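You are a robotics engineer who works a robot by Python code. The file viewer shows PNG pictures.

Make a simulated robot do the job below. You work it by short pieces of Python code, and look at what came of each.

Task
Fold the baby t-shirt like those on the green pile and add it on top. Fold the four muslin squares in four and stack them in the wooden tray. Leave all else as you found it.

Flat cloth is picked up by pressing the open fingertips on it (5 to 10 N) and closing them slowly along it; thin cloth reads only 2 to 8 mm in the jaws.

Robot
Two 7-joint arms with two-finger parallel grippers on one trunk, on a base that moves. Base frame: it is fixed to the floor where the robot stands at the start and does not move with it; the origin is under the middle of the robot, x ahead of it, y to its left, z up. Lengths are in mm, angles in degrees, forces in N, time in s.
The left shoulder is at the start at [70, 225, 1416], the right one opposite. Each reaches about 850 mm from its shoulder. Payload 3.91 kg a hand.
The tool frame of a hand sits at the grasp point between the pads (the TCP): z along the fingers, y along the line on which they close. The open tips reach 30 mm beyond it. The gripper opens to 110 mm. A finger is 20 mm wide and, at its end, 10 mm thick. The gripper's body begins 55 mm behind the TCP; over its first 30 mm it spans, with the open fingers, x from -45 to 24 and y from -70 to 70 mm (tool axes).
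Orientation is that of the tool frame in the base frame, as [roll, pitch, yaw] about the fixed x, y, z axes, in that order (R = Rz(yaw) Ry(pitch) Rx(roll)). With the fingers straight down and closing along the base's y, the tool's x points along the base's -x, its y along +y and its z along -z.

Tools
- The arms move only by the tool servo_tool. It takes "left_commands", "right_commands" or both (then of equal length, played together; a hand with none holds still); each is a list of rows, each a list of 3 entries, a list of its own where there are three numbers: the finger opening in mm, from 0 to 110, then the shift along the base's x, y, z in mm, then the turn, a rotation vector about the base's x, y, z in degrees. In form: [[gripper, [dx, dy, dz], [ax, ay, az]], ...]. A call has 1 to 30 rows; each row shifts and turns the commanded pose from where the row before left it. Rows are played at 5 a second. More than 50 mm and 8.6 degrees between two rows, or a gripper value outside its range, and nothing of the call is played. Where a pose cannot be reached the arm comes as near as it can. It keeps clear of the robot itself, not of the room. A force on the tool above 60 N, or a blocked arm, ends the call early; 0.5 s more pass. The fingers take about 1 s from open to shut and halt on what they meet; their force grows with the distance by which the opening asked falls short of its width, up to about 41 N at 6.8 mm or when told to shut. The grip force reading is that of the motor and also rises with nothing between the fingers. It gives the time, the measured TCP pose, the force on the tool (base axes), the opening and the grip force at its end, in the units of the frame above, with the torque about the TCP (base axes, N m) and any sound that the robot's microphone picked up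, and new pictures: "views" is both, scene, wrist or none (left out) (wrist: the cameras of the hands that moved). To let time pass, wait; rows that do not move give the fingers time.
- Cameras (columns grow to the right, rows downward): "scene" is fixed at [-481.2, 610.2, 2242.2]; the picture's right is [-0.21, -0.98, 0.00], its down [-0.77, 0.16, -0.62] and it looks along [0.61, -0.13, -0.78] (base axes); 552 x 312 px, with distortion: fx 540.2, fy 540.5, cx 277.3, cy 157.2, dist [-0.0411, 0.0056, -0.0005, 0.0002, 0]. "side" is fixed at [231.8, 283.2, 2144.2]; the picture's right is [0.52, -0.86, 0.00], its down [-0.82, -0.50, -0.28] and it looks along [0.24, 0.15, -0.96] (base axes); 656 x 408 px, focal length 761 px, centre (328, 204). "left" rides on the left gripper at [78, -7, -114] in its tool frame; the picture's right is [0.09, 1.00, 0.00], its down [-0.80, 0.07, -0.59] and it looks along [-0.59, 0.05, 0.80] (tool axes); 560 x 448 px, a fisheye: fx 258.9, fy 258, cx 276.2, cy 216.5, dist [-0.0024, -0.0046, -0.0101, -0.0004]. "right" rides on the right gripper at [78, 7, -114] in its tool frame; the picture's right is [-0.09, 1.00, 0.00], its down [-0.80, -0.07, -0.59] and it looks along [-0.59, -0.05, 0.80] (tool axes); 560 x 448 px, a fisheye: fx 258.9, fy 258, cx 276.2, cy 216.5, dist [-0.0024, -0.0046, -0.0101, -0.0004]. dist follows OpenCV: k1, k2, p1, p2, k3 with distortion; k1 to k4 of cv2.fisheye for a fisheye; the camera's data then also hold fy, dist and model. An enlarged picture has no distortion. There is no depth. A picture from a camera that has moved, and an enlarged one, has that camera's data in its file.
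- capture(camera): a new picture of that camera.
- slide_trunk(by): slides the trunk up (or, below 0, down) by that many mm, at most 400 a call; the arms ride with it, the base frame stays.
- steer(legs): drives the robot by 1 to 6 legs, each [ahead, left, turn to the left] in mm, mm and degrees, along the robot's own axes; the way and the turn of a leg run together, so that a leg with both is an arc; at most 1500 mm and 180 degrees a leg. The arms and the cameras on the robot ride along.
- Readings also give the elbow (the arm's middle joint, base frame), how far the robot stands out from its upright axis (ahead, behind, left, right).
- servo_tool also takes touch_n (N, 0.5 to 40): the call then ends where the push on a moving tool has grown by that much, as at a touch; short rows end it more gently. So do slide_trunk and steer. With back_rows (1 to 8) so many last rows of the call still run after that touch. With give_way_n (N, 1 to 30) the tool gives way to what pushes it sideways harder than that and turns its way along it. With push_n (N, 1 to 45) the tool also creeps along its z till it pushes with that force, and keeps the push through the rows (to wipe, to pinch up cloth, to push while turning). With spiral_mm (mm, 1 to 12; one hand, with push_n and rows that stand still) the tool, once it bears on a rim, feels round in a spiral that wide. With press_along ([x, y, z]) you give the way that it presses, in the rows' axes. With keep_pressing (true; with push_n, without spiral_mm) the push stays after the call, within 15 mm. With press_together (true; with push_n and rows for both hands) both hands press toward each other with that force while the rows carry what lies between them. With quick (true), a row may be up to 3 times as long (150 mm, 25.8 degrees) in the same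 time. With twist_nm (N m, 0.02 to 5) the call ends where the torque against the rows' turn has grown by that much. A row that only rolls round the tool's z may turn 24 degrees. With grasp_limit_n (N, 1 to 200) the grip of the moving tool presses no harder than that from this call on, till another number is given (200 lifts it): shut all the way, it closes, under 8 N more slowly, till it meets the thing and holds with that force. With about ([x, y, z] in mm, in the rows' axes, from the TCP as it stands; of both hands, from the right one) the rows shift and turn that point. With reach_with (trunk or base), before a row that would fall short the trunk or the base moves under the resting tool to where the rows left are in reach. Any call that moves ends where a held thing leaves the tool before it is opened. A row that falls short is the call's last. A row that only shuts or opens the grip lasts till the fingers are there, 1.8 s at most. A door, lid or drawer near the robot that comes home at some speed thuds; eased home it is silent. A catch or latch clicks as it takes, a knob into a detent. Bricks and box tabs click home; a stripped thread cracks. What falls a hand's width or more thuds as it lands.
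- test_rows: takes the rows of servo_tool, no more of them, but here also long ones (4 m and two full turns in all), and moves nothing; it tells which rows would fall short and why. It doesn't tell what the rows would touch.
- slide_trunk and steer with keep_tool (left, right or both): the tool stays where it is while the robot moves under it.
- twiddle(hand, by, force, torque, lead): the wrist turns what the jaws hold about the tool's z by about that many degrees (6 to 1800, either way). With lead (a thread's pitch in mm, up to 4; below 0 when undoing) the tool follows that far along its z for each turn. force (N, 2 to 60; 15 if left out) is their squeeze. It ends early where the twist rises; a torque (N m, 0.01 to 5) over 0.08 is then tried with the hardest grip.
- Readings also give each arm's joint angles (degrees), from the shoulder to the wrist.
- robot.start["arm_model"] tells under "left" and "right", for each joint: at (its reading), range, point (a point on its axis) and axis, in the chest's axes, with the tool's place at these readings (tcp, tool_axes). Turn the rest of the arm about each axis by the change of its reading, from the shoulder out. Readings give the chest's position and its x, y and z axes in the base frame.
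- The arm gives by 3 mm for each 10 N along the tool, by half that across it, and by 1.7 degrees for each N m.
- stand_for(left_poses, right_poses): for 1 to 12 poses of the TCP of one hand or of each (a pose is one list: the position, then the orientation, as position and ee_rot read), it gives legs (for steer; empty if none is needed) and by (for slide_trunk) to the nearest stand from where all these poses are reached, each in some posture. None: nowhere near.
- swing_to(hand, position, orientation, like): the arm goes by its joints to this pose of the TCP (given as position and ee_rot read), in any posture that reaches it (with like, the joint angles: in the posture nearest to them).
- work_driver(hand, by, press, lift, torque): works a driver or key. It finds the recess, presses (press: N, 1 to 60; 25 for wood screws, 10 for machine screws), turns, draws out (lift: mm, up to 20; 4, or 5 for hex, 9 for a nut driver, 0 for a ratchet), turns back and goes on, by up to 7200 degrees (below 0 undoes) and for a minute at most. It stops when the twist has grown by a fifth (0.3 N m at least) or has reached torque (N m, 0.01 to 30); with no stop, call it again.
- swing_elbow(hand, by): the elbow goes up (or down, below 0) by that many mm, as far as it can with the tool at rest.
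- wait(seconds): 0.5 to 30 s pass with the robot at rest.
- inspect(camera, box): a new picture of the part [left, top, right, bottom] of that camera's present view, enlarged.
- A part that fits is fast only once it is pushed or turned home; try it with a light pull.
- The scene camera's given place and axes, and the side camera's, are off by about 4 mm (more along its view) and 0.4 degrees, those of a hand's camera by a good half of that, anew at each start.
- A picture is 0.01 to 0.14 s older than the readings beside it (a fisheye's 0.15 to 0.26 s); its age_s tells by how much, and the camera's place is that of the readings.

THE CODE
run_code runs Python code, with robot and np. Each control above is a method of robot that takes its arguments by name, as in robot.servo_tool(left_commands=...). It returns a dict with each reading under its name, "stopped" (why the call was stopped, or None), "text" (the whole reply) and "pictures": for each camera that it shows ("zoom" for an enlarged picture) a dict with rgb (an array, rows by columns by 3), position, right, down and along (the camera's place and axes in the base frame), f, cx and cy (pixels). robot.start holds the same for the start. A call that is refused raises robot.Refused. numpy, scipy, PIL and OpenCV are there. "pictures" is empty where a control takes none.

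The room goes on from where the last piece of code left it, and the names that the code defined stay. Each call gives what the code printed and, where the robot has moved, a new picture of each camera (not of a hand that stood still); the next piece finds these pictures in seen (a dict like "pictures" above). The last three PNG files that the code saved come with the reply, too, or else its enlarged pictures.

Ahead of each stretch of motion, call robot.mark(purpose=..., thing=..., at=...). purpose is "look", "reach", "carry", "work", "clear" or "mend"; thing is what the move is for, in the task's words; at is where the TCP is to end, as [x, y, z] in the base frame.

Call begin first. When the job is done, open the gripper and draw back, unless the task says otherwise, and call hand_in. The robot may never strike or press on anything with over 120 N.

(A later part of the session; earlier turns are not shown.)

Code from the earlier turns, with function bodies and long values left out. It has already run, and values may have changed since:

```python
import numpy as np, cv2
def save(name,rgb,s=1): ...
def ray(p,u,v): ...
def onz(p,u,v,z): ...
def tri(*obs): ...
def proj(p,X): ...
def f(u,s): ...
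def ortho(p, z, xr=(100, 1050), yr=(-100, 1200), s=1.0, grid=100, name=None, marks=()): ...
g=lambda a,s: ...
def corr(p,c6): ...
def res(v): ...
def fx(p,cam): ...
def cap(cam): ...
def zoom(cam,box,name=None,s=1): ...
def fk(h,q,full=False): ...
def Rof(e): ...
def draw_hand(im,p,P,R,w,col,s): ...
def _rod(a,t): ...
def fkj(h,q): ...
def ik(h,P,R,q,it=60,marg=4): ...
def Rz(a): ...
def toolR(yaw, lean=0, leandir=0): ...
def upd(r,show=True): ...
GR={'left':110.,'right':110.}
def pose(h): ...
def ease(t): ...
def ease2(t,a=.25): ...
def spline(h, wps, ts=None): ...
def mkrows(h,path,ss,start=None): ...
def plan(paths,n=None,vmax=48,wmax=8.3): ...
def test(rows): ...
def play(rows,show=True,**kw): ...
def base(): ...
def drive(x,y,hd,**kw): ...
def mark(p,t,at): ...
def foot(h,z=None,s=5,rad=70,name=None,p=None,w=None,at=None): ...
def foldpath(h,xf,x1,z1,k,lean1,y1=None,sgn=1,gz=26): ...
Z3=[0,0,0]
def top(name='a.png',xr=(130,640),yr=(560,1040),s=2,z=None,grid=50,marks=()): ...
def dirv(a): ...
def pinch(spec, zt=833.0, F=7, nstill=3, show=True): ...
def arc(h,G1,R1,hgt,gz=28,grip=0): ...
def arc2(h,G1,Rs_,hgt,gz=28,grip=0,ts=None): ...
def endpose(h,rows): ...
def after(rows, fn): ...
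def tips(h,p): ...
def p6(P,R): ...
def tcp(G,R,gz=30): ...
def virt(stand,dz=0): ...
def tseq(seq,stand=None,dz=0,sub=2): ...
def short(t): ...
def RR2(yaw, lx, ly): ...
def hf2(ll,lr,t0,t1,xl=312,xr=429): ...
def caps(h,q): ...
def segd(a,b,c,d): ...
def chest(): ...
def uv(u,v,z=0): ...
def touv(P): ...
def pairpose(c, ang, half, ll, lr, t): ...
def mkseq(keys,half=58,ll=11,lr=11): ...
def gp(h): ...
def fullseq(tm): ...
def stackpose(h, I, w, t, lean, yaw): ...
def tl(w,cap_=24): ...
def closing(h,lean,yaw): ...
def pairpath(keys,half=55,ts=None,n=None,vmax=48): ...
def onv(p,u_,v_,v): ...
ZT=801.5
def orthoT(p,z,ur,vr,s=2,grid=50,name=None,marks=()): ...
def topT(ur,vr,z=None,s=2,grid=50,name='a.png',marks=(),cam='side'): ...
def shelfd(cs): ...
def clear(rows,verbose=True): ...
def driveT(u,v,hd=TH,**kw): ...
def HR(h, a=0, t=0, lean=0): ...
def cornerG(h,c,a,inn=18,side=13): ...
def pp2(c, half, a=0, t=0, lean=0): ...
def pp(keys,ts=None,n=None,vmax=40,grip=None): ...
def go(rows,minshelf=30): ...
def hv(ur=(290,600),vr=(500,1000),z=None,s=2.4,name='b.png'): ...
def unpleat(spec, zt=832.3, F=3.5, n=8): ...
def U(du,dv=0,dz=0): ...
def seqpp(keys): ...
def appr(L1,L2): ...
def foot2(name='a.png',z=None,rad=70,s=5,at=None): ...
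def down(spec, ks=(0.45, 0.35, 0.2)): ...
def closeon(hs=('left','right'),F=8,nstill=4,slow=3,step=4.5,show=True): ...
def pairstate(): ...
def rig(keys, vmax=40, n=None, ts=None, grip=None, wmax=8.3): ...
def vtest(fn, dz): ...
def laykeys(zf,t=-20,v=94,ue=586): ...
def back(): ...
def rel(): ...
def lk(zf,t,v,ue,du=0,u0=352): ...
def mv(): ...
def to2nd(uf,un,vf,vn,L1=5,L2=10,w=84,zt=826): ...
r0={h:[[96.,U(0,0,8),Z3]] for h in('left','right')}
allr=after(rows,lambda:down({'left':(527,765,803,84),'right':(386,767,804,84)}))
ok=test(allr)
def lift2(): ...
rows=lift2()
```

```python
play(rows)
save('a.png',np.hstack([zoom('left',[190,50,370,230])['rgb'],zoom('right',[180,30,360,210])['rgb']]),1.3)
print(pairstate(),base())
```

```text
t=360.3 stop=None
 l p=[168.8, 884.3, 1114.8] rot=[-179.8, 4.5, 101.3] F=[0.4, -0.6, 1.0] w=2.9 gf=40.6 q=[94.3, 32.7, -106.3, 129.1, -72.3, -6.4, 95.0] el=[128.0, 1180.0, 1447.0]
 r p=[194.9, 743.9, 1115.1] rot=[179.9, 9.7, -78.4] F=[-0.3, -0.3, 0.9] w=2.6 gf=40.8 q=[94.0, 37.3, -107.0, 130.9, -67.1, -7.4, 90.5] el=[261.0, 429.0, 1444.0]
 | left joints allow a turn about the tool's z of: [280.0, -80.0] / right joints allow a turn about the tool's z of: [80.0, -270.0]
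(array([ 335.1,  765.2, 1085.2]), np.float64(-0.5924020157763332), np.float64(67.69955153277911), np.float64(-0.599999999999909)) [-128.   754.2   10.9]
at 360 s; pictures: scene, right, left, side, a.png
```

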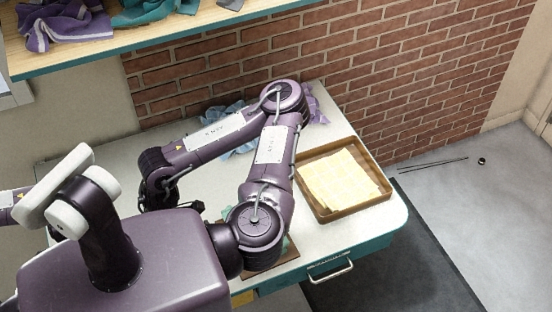

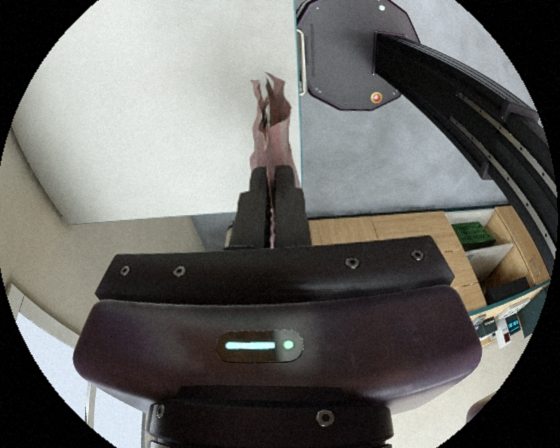

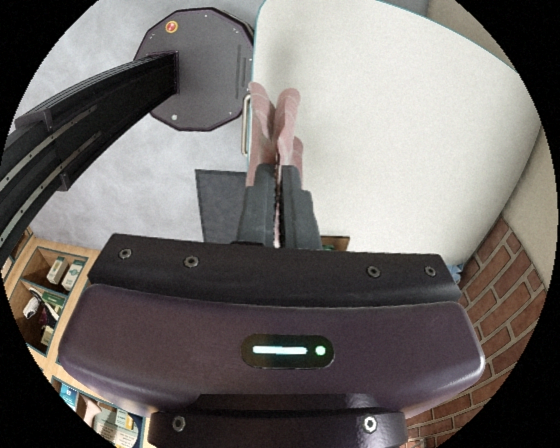

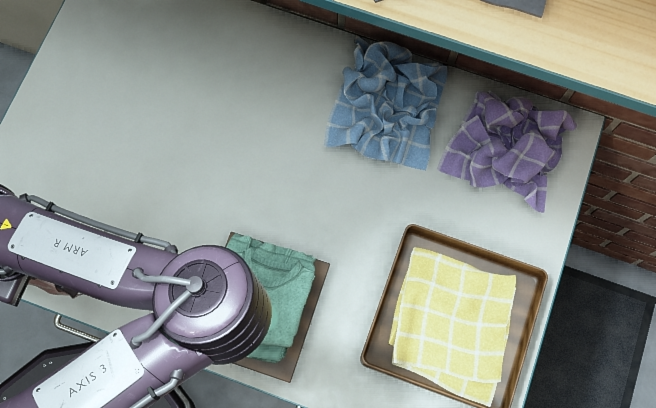

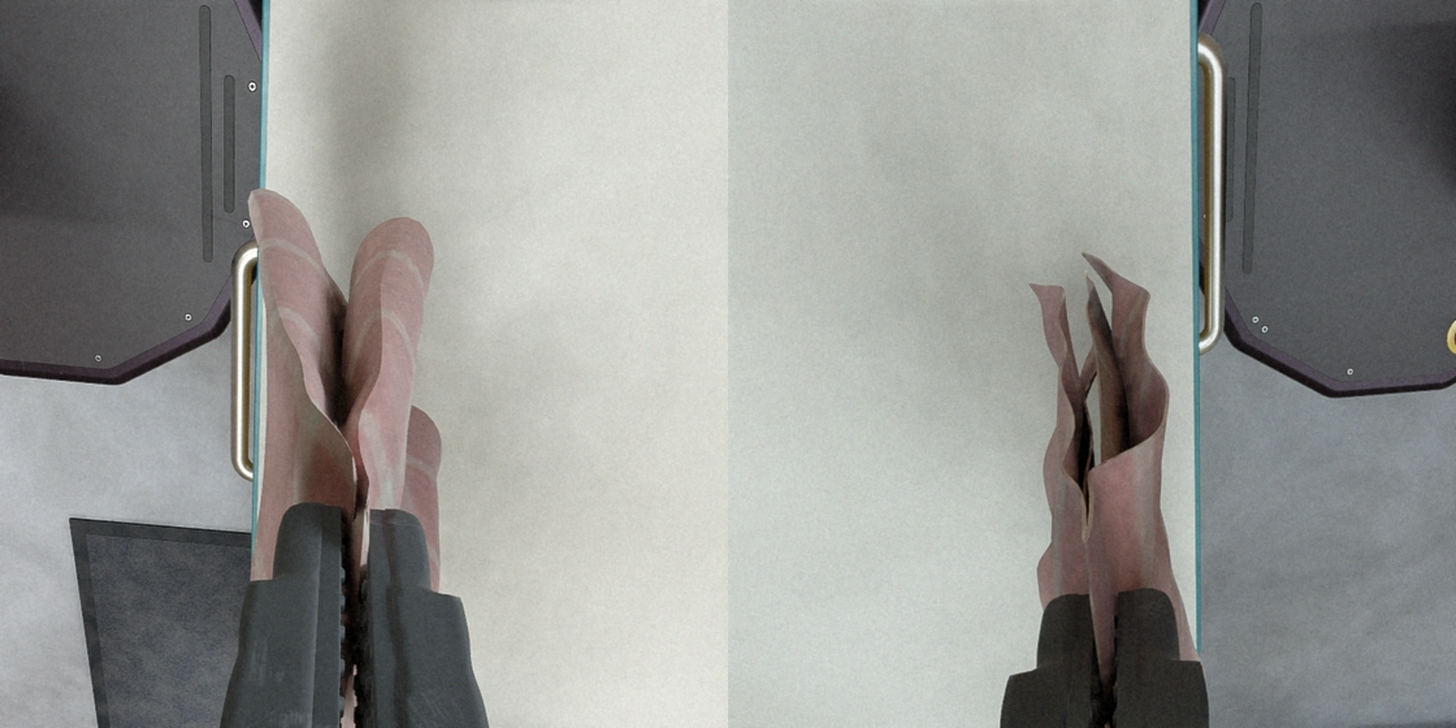

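```python
mark('carry','pink muslin square',uv(355,30,1040))
driveT(42,84)
upd(robot.slide_trunk(by=-80.),False)
print(pairstate(),touv(np.r_[base()[:2],0]))
pl,pr=cap('left'),cap('right')
save('a.png',np.hstack([orthoT(pl,843,(320,690),(-70,250),2.2,20),orthoT(pr,843,(320,690),(-70,250),2.2,20)]))
print(touv(pl['position']),touv(pr['position']))
```

```text
t=365.3 stop=None
 l p=[320.4, 210.9, 1117.5] rot=[179.9, 4.8, 101.6] F=[2.0, 0.9, 0.7] w=2.9 gf=40.4 q=[94.0, 29.5, -105.9, 126.1, -72.5, -5.4, 95.4] el=[292.0, 493.0, 1446.0]
 r p=[348.0, 71.7, 1117.7] rot=[-179.7, 9.7, -78.0] F=[-0.1, -0.7, -0.1] w=2.6 gf=40.9 q=[93.8, 40.7, -107.8, 130.4, -65.9, -7.0, 86.3] el=[412.0, -261.0, 1442.0]
[27.2 74.3 11.1]
(array([ 354.7,   75.2, 1008.5]), np.float64(0.2573146451209209), np.float64(66.80009143052402), np.float64(-0.6999999999999318)) [41.  67.7  0. ]
[ 347.1  231.  1144.2] [ 349.6  -92.3 1137.6]
at 367 s; pictures: scene, right, left, side, a.png
```

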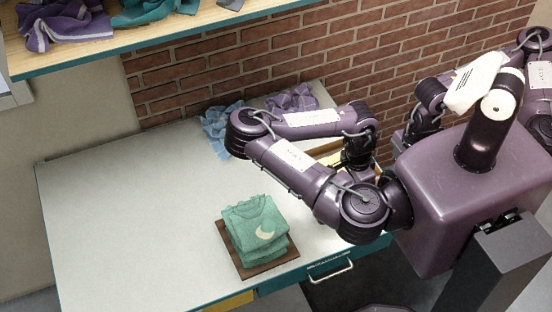

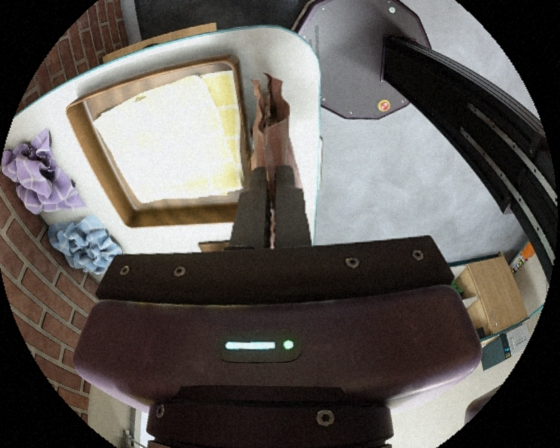

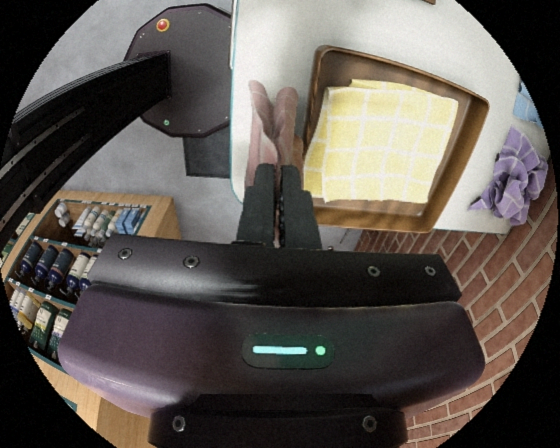

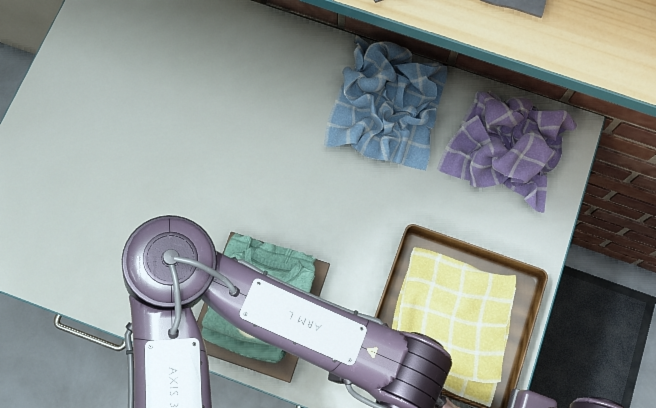

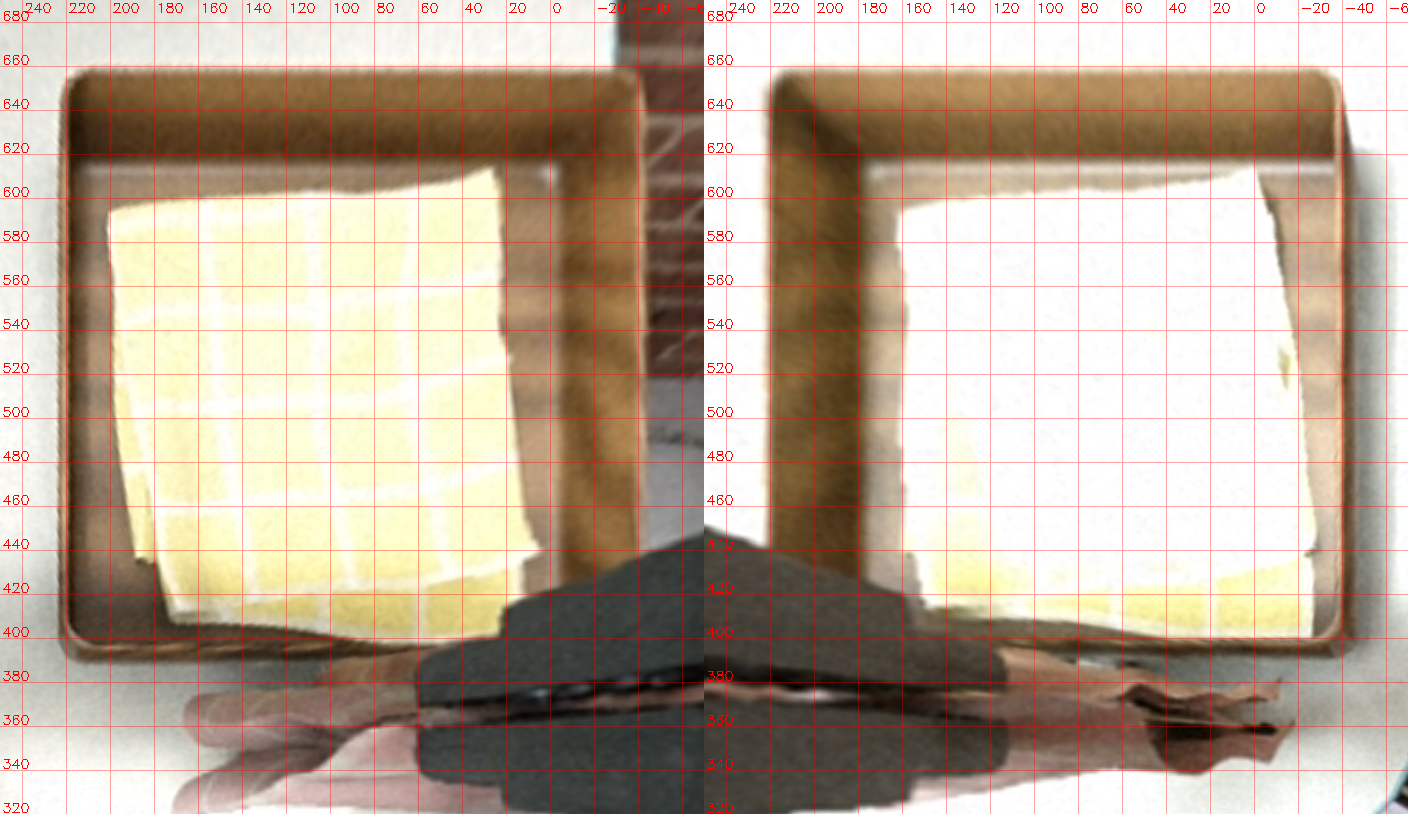

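```python
def laykeys(zf,t=-12,v=96,ue=591,dh=3):
    return [((362,v-6,984),0,t*.2,dh*.5),((405,v,976),0,t*.45,dh),((475,v,947),0,t*.7,dh),((528,v,904+(zf-812)*.4),0,t*.9,dh),((ue-23,v,zf+44),0,t,dh),((ue,v,zf+9),0,t,dh)]
rows=rig(laykeys(812),vmax=24)
mark('carry','pink muslin square',uv(597,27,851))
if go(rows):
    print(pairstate())
    pl,pr=cap('left'),cap('right')
    save('a.png',np.hstack([pl['rgb'],pr['rgb']]),1.4)
    p,im=topT((370,690),(-70,250),820,3,20,'b.png')
```

```text
arms (15, 22, 'j5', 'j5') shelf 165 lowest link 986 ik err 0.002
22 rows: every row is in reach
t=372.2 stop=None
 l p=[554.2, 279.2, 849.8] rot=[-168.4, 4.9, 102.4] F=[0.6, -1.2, 2.0] w=2.9 gf=41.2 q=[69.6, -10.7, -142.5, 17.4, -54.9, 46.5, 48.1] el=[330.0, 297.0, 1236.0]
 r p=[583.6, 135.1, 850.4] rot=[168.1, 9.8, -80.5] F=[-1.4, 0.5, 3.3] w=2.9 gf=40.9 q=[69.5, -9.1, -137.7, 18.8, -51.3, 46.7, 48.5] el=[395.0, -18.0, 1236.0]
 | left joints allow a turn about the tool's z of: [230.0, -130.0] / right joints allow a turn about the tool's z of: [130.0, -240.0]
(array([592.1,  95. , 821. ]), np.float64(0.4116005308418925), np.float64(69.62891850501138), np.float64(-1.0))
at 372 s; pictures: scene, right, left, side, a.png, b.png
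```

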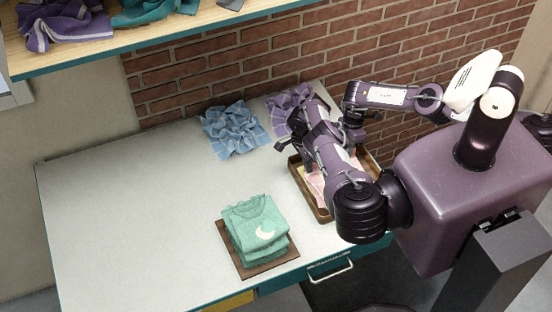

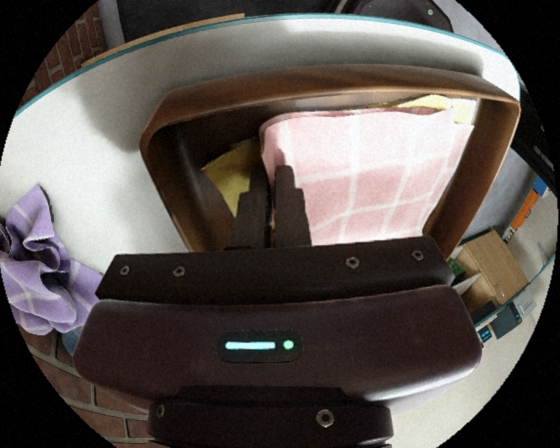

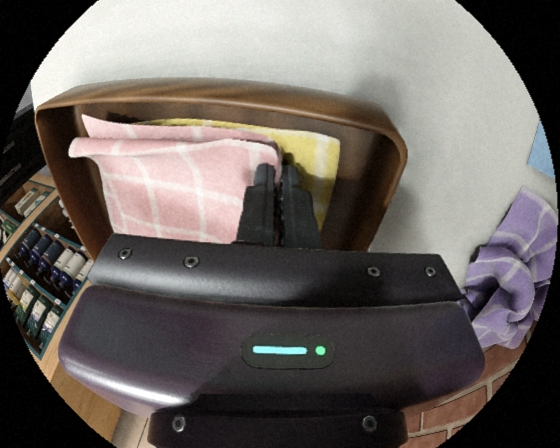

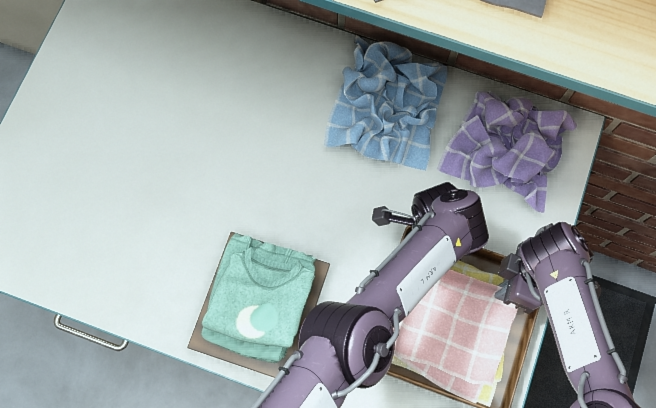

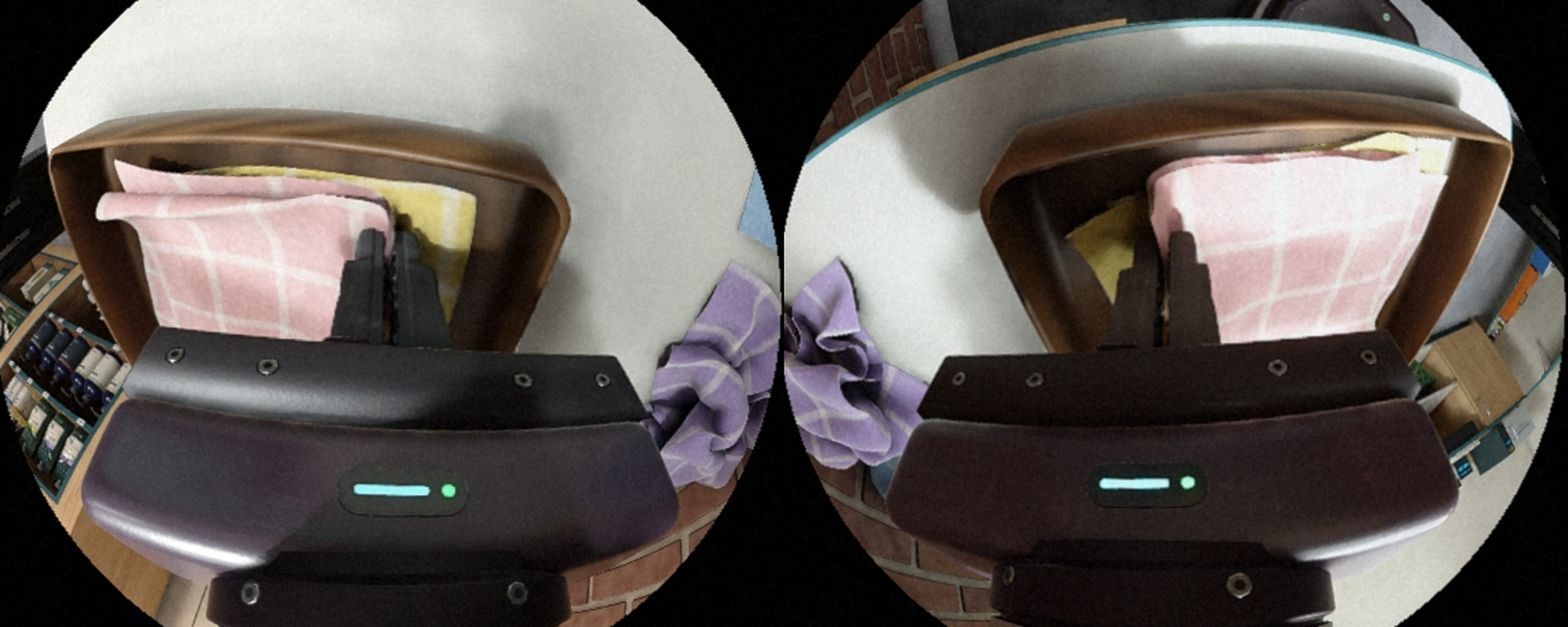

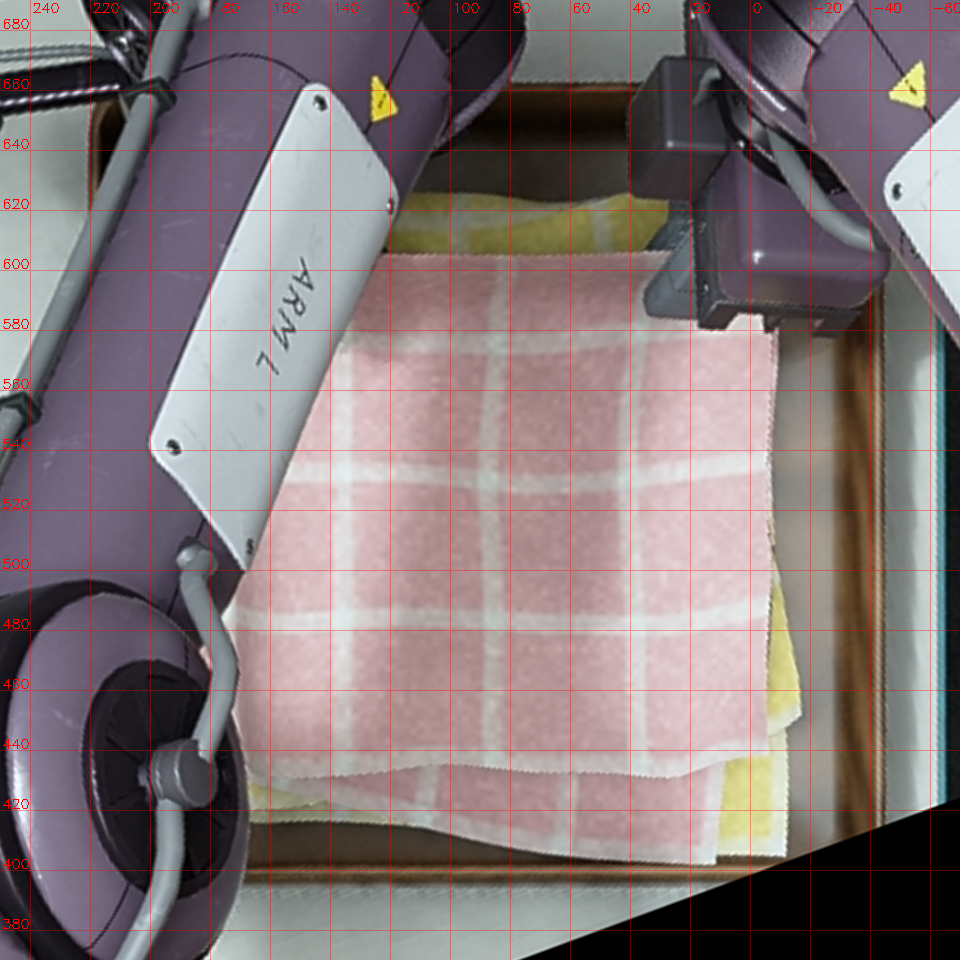

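```python
c0,a0,hf,_=pairstate();print(c0)
r0=rig([((598,95,821),0,3)],n=3)
def relT(): return {h:[[14,Z3,Z3],[26,U(-2,0,1),Z3],[26,U(0,0,6),Z3],[26,U(4,0,12),Z3],[26,U(7,0,14),Z3],[26,U(8,0,16),Z3],[26,U(4,0,20),Z3]] for h in('left','right')}
rows=after(r0,relT)
def back():
    b=touv(np.r_[base()[:2],0]);Rl=HR('left',0,4,5);Rr_=HR('right',0,4,5)
    return plan({'left':spline('left',[(tcp(uv(b[0]+560,b[1]+125,950),Rl),Rl,44)]),'right':spline('right',[(tcp(uv(b[0]+570,b[1]-85,950),Rr_),Rr_,44)])},vmax=30)
allr=after(rows,back);clear(allr)
if test(allr):
    mark('carry','pink muslin square',endpose('right',r0['right'])[0]);play(r0,show=False)
    mark('clear','pink muslin square',endpose('right',allr['right'][3:])[0]);play({h:rr[3:] for h,rr in allr.items()})
    p,im=topT((370,690),(-70,250),820,3,20,'a.png')
    p,im=topT((720,990),(190,470),806,4,20,'b.png')
    pl=cap('left');zoom('left',[130,110,400,260],'c.png',1.6)
```

```text
[592.1  95.  821. ]
arms (20, 1, 'j5', 'j5') shelf 118 lowest link 986 ik err 0.002
14 rows: every row is in reach
t=377.2 stop=None
 l p=[552.1, 306.6, 977.4] rot=[176.5, 4.8, 101.2] F=[0.0, 0.6, 2.7] w=43.8 gf=0.0 q=[87.8, 21.6, -109.6, 72.2, -64.7, 4.1, 52.0] el=[315.0, 458.0, 1335.0]
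 r p=[602.7, 96.2, 976.4] rot=[-176.0, 4.6, -78.7] F=[-2.0, -0.6, 1.1] w=43.8 gf=0.1 q=[89.2, 20.4, -113.2, 70.8, -60.9, 7.1, 52.9] el=[441.0, -159.0, 1340.0]
 | left joints allow a turn about the tool's z of: [240.0, -130.0] / right joints allow a turn about the tool's z of: [130.0, -250.0]
at 377 s; pictures: scene, right, left, side, a.png, b.png, c.png
```

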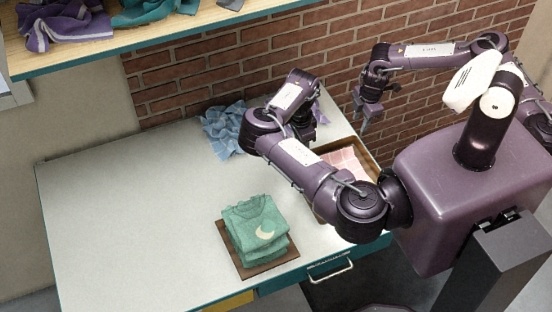

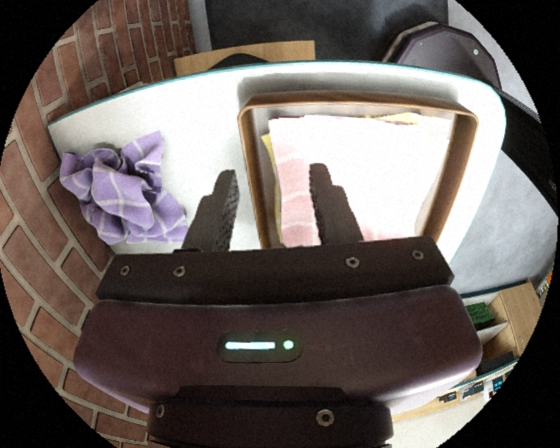

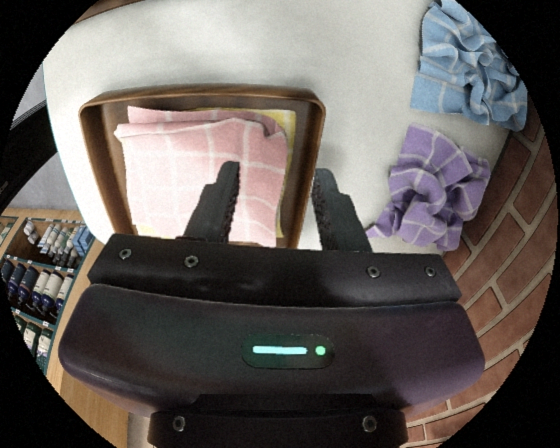

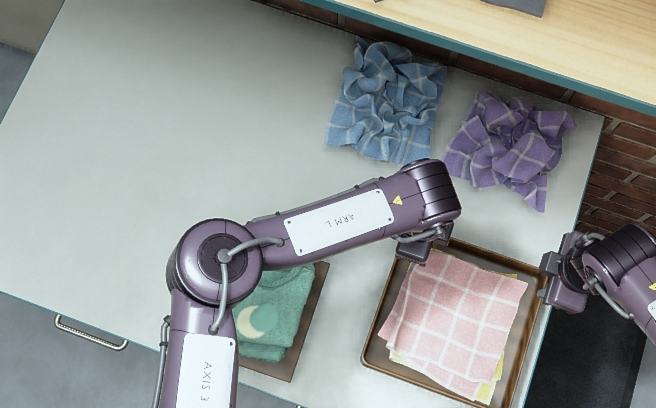

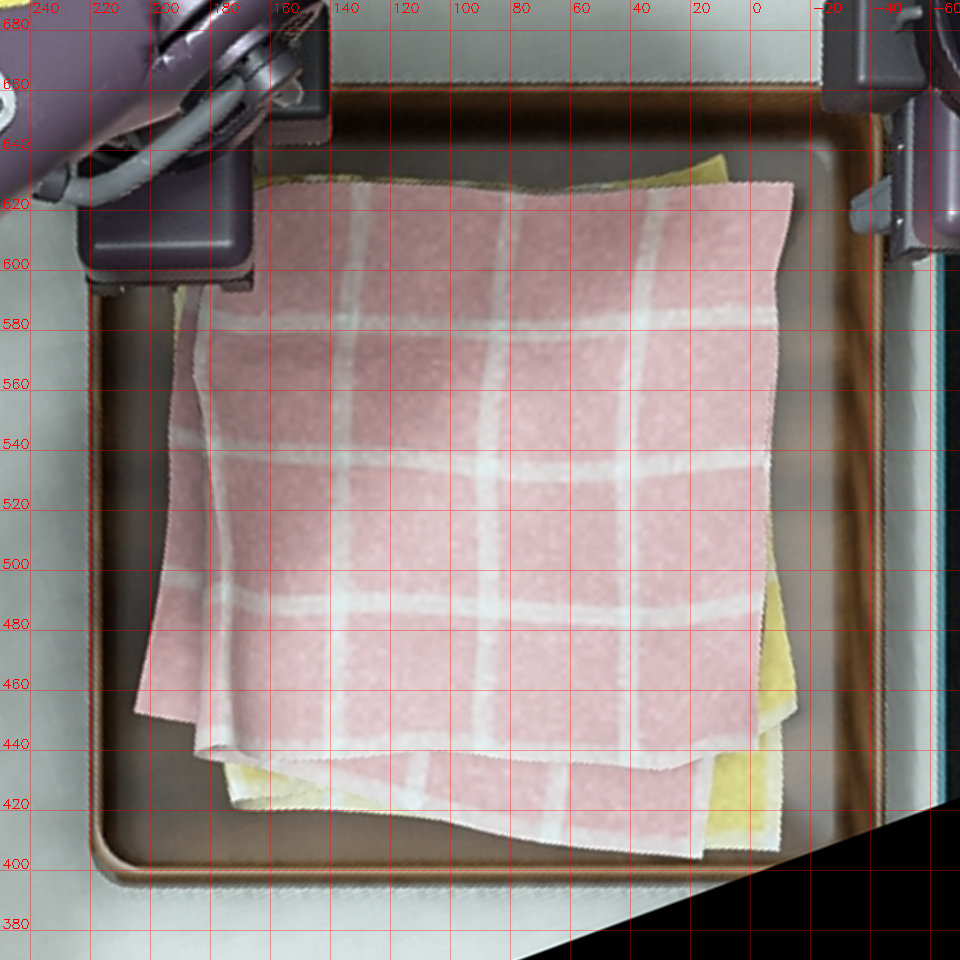

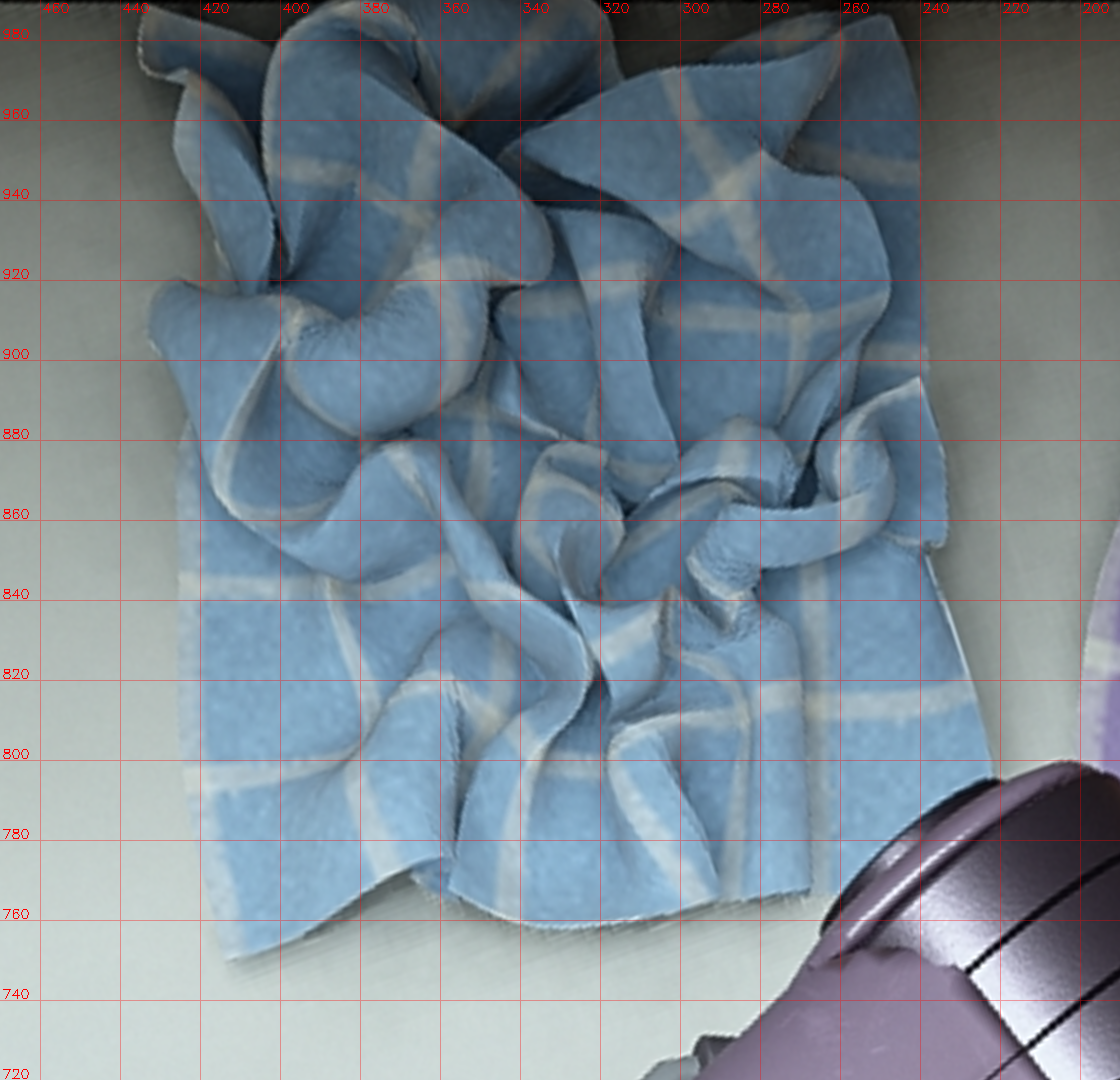

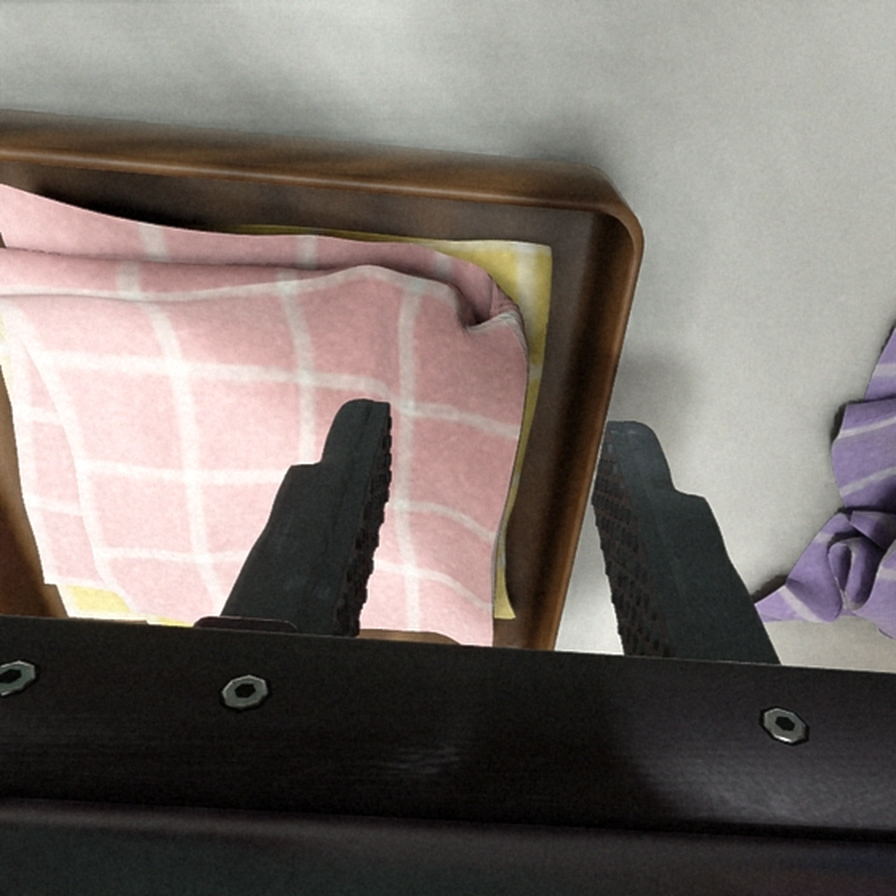

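```python
mark('reach','blue muslin square',uv(808,245,832))
driveT(195,325)
upd(robot.slide_trunk(by=-55.),False)
print(touv(np.r_[base()[:2],0]),touv(gp('left')),touv(gp('right')))
Rl=HR('left',8,0,2);Rr_=HR('right',8,0,2)
rows=plan({'left':spline('left',[(tcp(uv(793,403,836),Rl),Rl,44)]),'right':spline('right',[(tcp(uv(806,246,836),Rr_),Rr_,44)])},vmax=25)
allr=after(rows,lambda:down({'left':(793,403,802,44),'right':(806,246,802,44)}));clear(allr)
if test(allr):
    play(rows);foot2(z=803)
```

```text
t=379.9 stop=None
 l p=[654.2, 582.6, 976.2] rot=[176.6, 4.8, 101.2] F=[0.6, 0.3, 1.5] w=43.8 gf=0.1 q=[88.3, 21.5, -109.2, 74.5, -65.4, 2.7, 54.1] el=[415.0, 733.0, 1337.0]
 r p=[704.0, 372.3, 975.4] rot=[-176.2, 4.8, -78.6] F=[-1.5, -0.6, 0.6] w=43.8 gf=0.1 q=[89.6, 23.4, -112.9, 74.7, -60.3, 5.9, 53.3] el=[539.0, 100.0, 1343.0]
[126.5 350.5  11.2]
[191.7 319.9   0. ] [754.4 444.3 892.4] [762.8 233.6 892.3]
arms (18, 8, 'j5', 'j5') shelf 102 lowest link 974 ik err 0.002
8 rows: every row is in reach
t=383.3 stop=None
 l p=[699.1, 548.7, 866.9] rot=[180.0, 2.2, 108.8] F=[1.2, 0.7, 1.5] w=43.8 gf=0.1 q=[79.7, 0.6, -112.7, 40.1, -66.0, 10.5, 51.3] el=[444.0, 629.0, 1238.0]
 r p=[742.8, 394.5, 865.6] rot=[179.8, 2.1, -70.8] F=[0.0, -1.1, -0.6] w=43.8 gf=0.0 q=[81.7, 3.6, -120.6, 40.6, -60.1, 19.6, 36.4] el=[532.0, 201.0, 1246.0]
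 | left joints allow a turn about the tool's z of: [250.0, -260.0] / right joints allow a turn about the tool's z of: [170.0, -230.0]
left [791.8 402.7 803. ]
right [804.6 245.2 803. ]
at 383 s; pictures: scene, right, left, side, a.png
```

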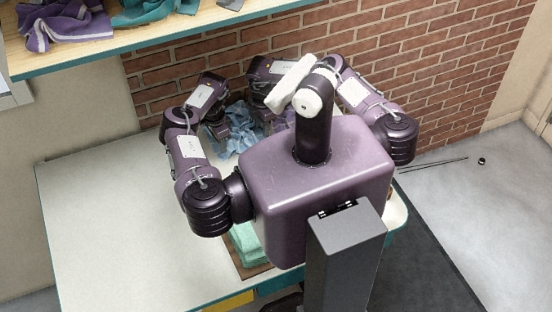

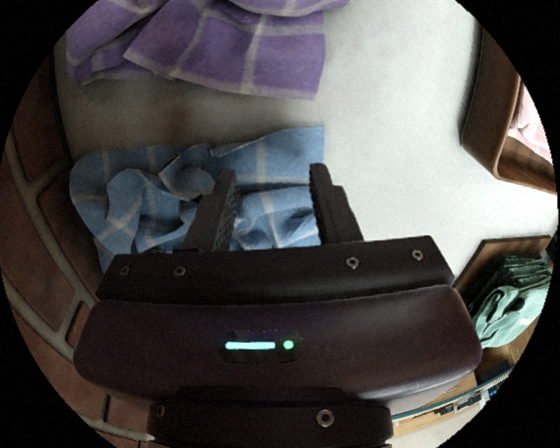

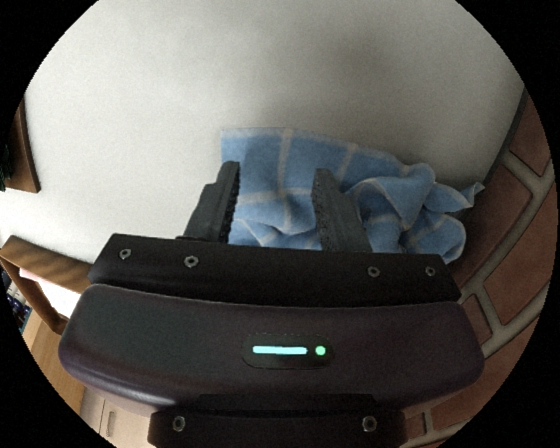

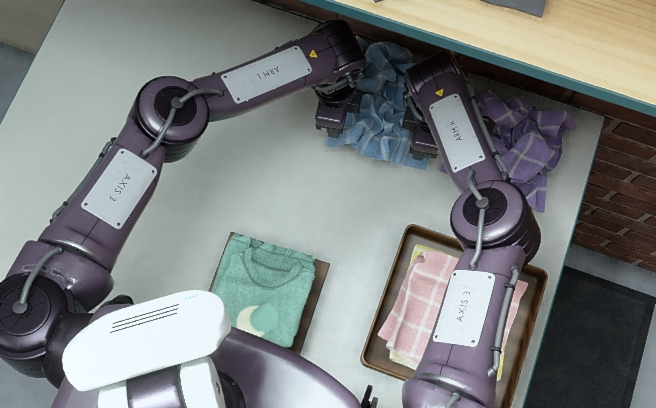

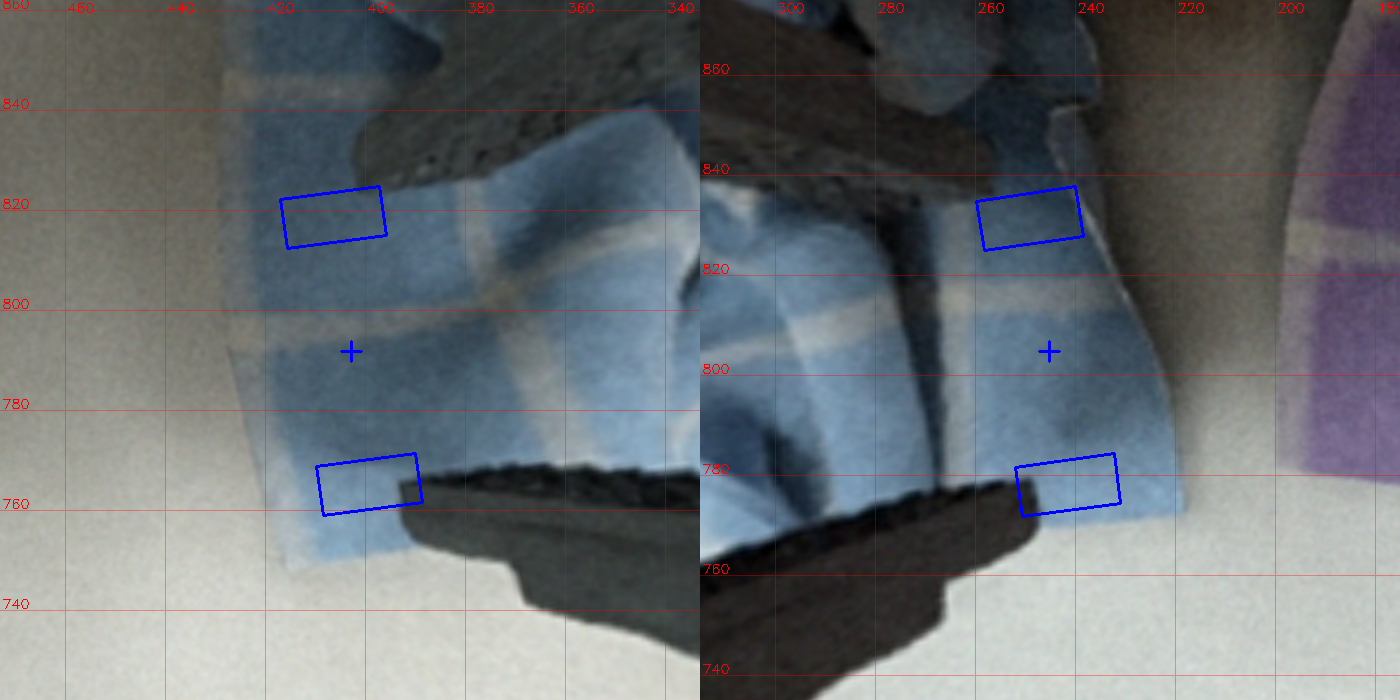

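```python
rows=down({'left':(795,405,802,44),'right':(807,247,802,44)},ks=(.4,.35,.25))
if test(rows):
    play(rows,show=False)
    mark('work','blue muslin square',pose('right')[0])
    closeon(F=8.5,nstill=3,slow=3,step=5)
    save('b.png',np.hstack([zoom('left',[200,80,360,240])['rgb'],zoom('right',[190,80,350,240])['rgb']]),1.2)
```

```text
3 rows: every row is in reach
t=390.8 stop=None
 l p=[701.9, 550.9, 831.2] rot=[179.5, 2.0, 109.2] F=[0.8, 2.2, 8.3] w=1.9 gf=41.5 q=[74.9, -4.7, -116.1, 28.8, -63.0, 13.2, 48.1] el=[441.0, 601.0, 1211.0]
 r p=[746.0, 397.1, 831.4] rot=[179.6, 1.8, -71.2] F=[-1.7, -1.1, 9.1] w=1.6 gf=40.3 q=[76.0, -4.0, -126.9, 26.3, -57.4, 26.3, 34.9] el=[515.0, 237.0, 1213.0]
 | left joints allow a turn about the tool's z of: [240.0, -250.0] / right joints allow a turn about the tool's z of: [140.0, -220.0]
at 391 s; pictures: scene, right, left, side, b.png
```

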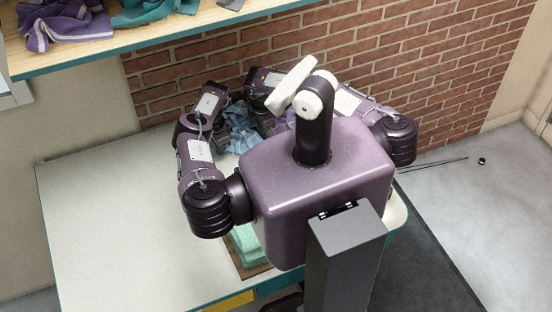

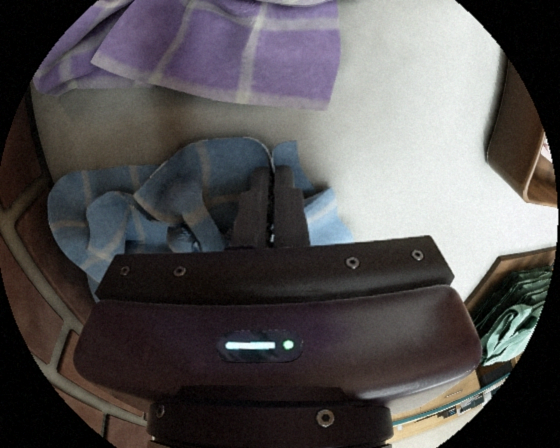

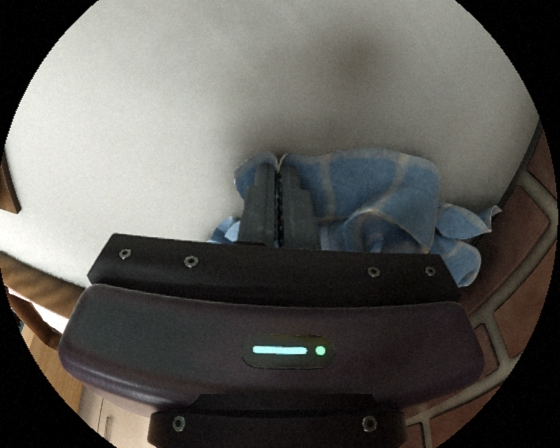

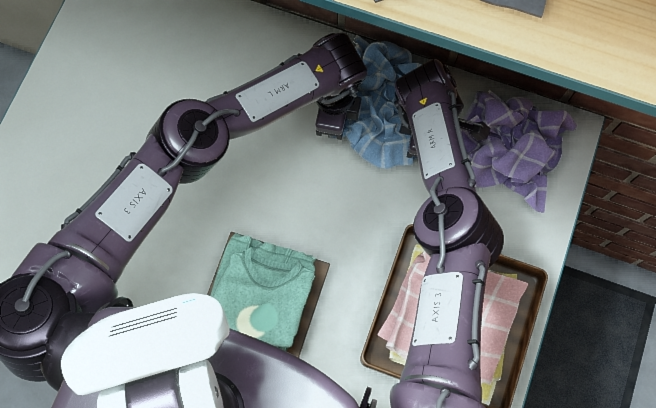

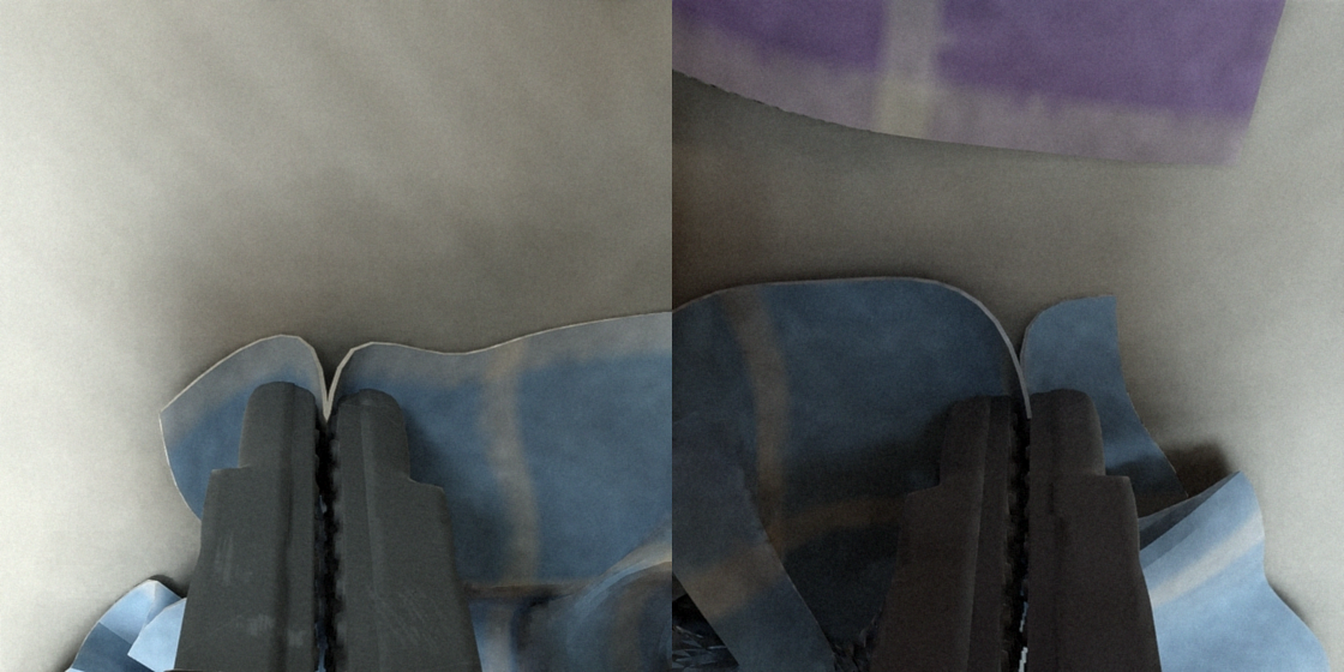

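```python
rows=pp([((797,338,850),92,3,2,1),((780,362,945),122,0,7,0)],vmax=30)
mark('carry','blue muslin square',uv(600,650,975))
if go(rows):
    driveT(15,750)
    print(pairstate())
    rows=pp([((600,780,1050),152,0,7),((596,768,1150),170,0,8)],vmax=36)
    mark('work','blue muslin square',endpose('right',rows['right'])[0])
    if go(rows):
        zs=zoom('scene',[10,110,230,255],'a.png',1.8)
        save('b.png',np.hstack([zoom('left',[190,50,370,230])['rgb'],zoom('right',[180,50,360,230])['rgb']]),1.2)
```

```text
arms (20, 1, 'j5', 'j5') shelf 68 lowest link 979 ik err 0.001
8 rows: every row is in reach
t=392.9 stop=None
 l p=[669.1, 623.9, 971.5] rot=[173.4, 0.2, 101.0] F=[-1.3, -0.2, 1.1] w=1.9 gf=41.3 q=[93.8, 24.3, -108.2, 75.5, -71.3, 1.4, 51.5] el=[408.0, 745.0, 1310.0]
 r p=[714.2, 385.4, 972.3] rot=[-172.6, 0.3, -78.4] F=[-0.1, -0.9, -1.6] w=1.6 gf=41.3 q=[93.6, 21.3, -108.7, 75.9, -68.2, 2.0, 55.4] el=[540.0, 112.0, 1309.0]
 | left joints allow a turn about the tool's z of: [240.0, -130.0] / right joints allow a turn about the tool's z of: [120.0, -250.0]
t=396.2 stop=None
 l p=[415.0, 990.5, 970.2] rot=[173.4, 0.2, 100.9] F=[0.8, -0.3, 1.7] w=1.9 gf=41.2 q=[93.8, 27.8, -108.4, 76.6, -70.0, 1.9, 49.3] el=[143.0, 1127.0, 1309.0]
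 r p=[458.6, 751.0, 970.8] rot=[-172.6, 0.3, -78.5] F=[0.3, -0.7, -0.3] w=1.6 gf=40.5 q=[93.8, 17.4, -108.6, 73.7, -69.6, 2.0, 57.0] el=[286.0, 499.0, 1310.0]
[-128.3  717.9   11.1]
(array([599.9, 770.4, 940.7]), np.float64(-0.6831820967901773), np.float64(121.56651602232002), np.float64(-0.7000000000000455))
arms (125, 1, 'j6', 'j6') shelf 65 lowest link 1116 ik err 0.002
9 rows: every row is in reach
t=399.4 stop=None
 l p=[399.9, 1034.8, 1180.5] rot=[172.0, -0.1, 100.9] F=[0.9, -1.0, 1.2] w=1.9 gf=41.3 q=[129.9, 29.6, -125.8, 84.5, -73.9, 28.8, 50.1] el=[82.0, 1127.0, 1460.0]
 r p=[466.7, 701.1, 1180.5] rot=[-171.8, 0.1, -78.8] F=[-1.3, -0.4, -0.3] w=1.6 gf=40.9 q=[126.6, 21.3, -120.2, 81.7, -74.6, 28.5, 57.4] el=[235.0, 467.0, 1459.0]
 | left joints allow a turn about the tool's z of: [230.0, -120.0] / right joints allow a turn about the tool's z of: [120.0, -240.0]
at 400 s; pictures: scene, right, left, side, a.png, b.png
```

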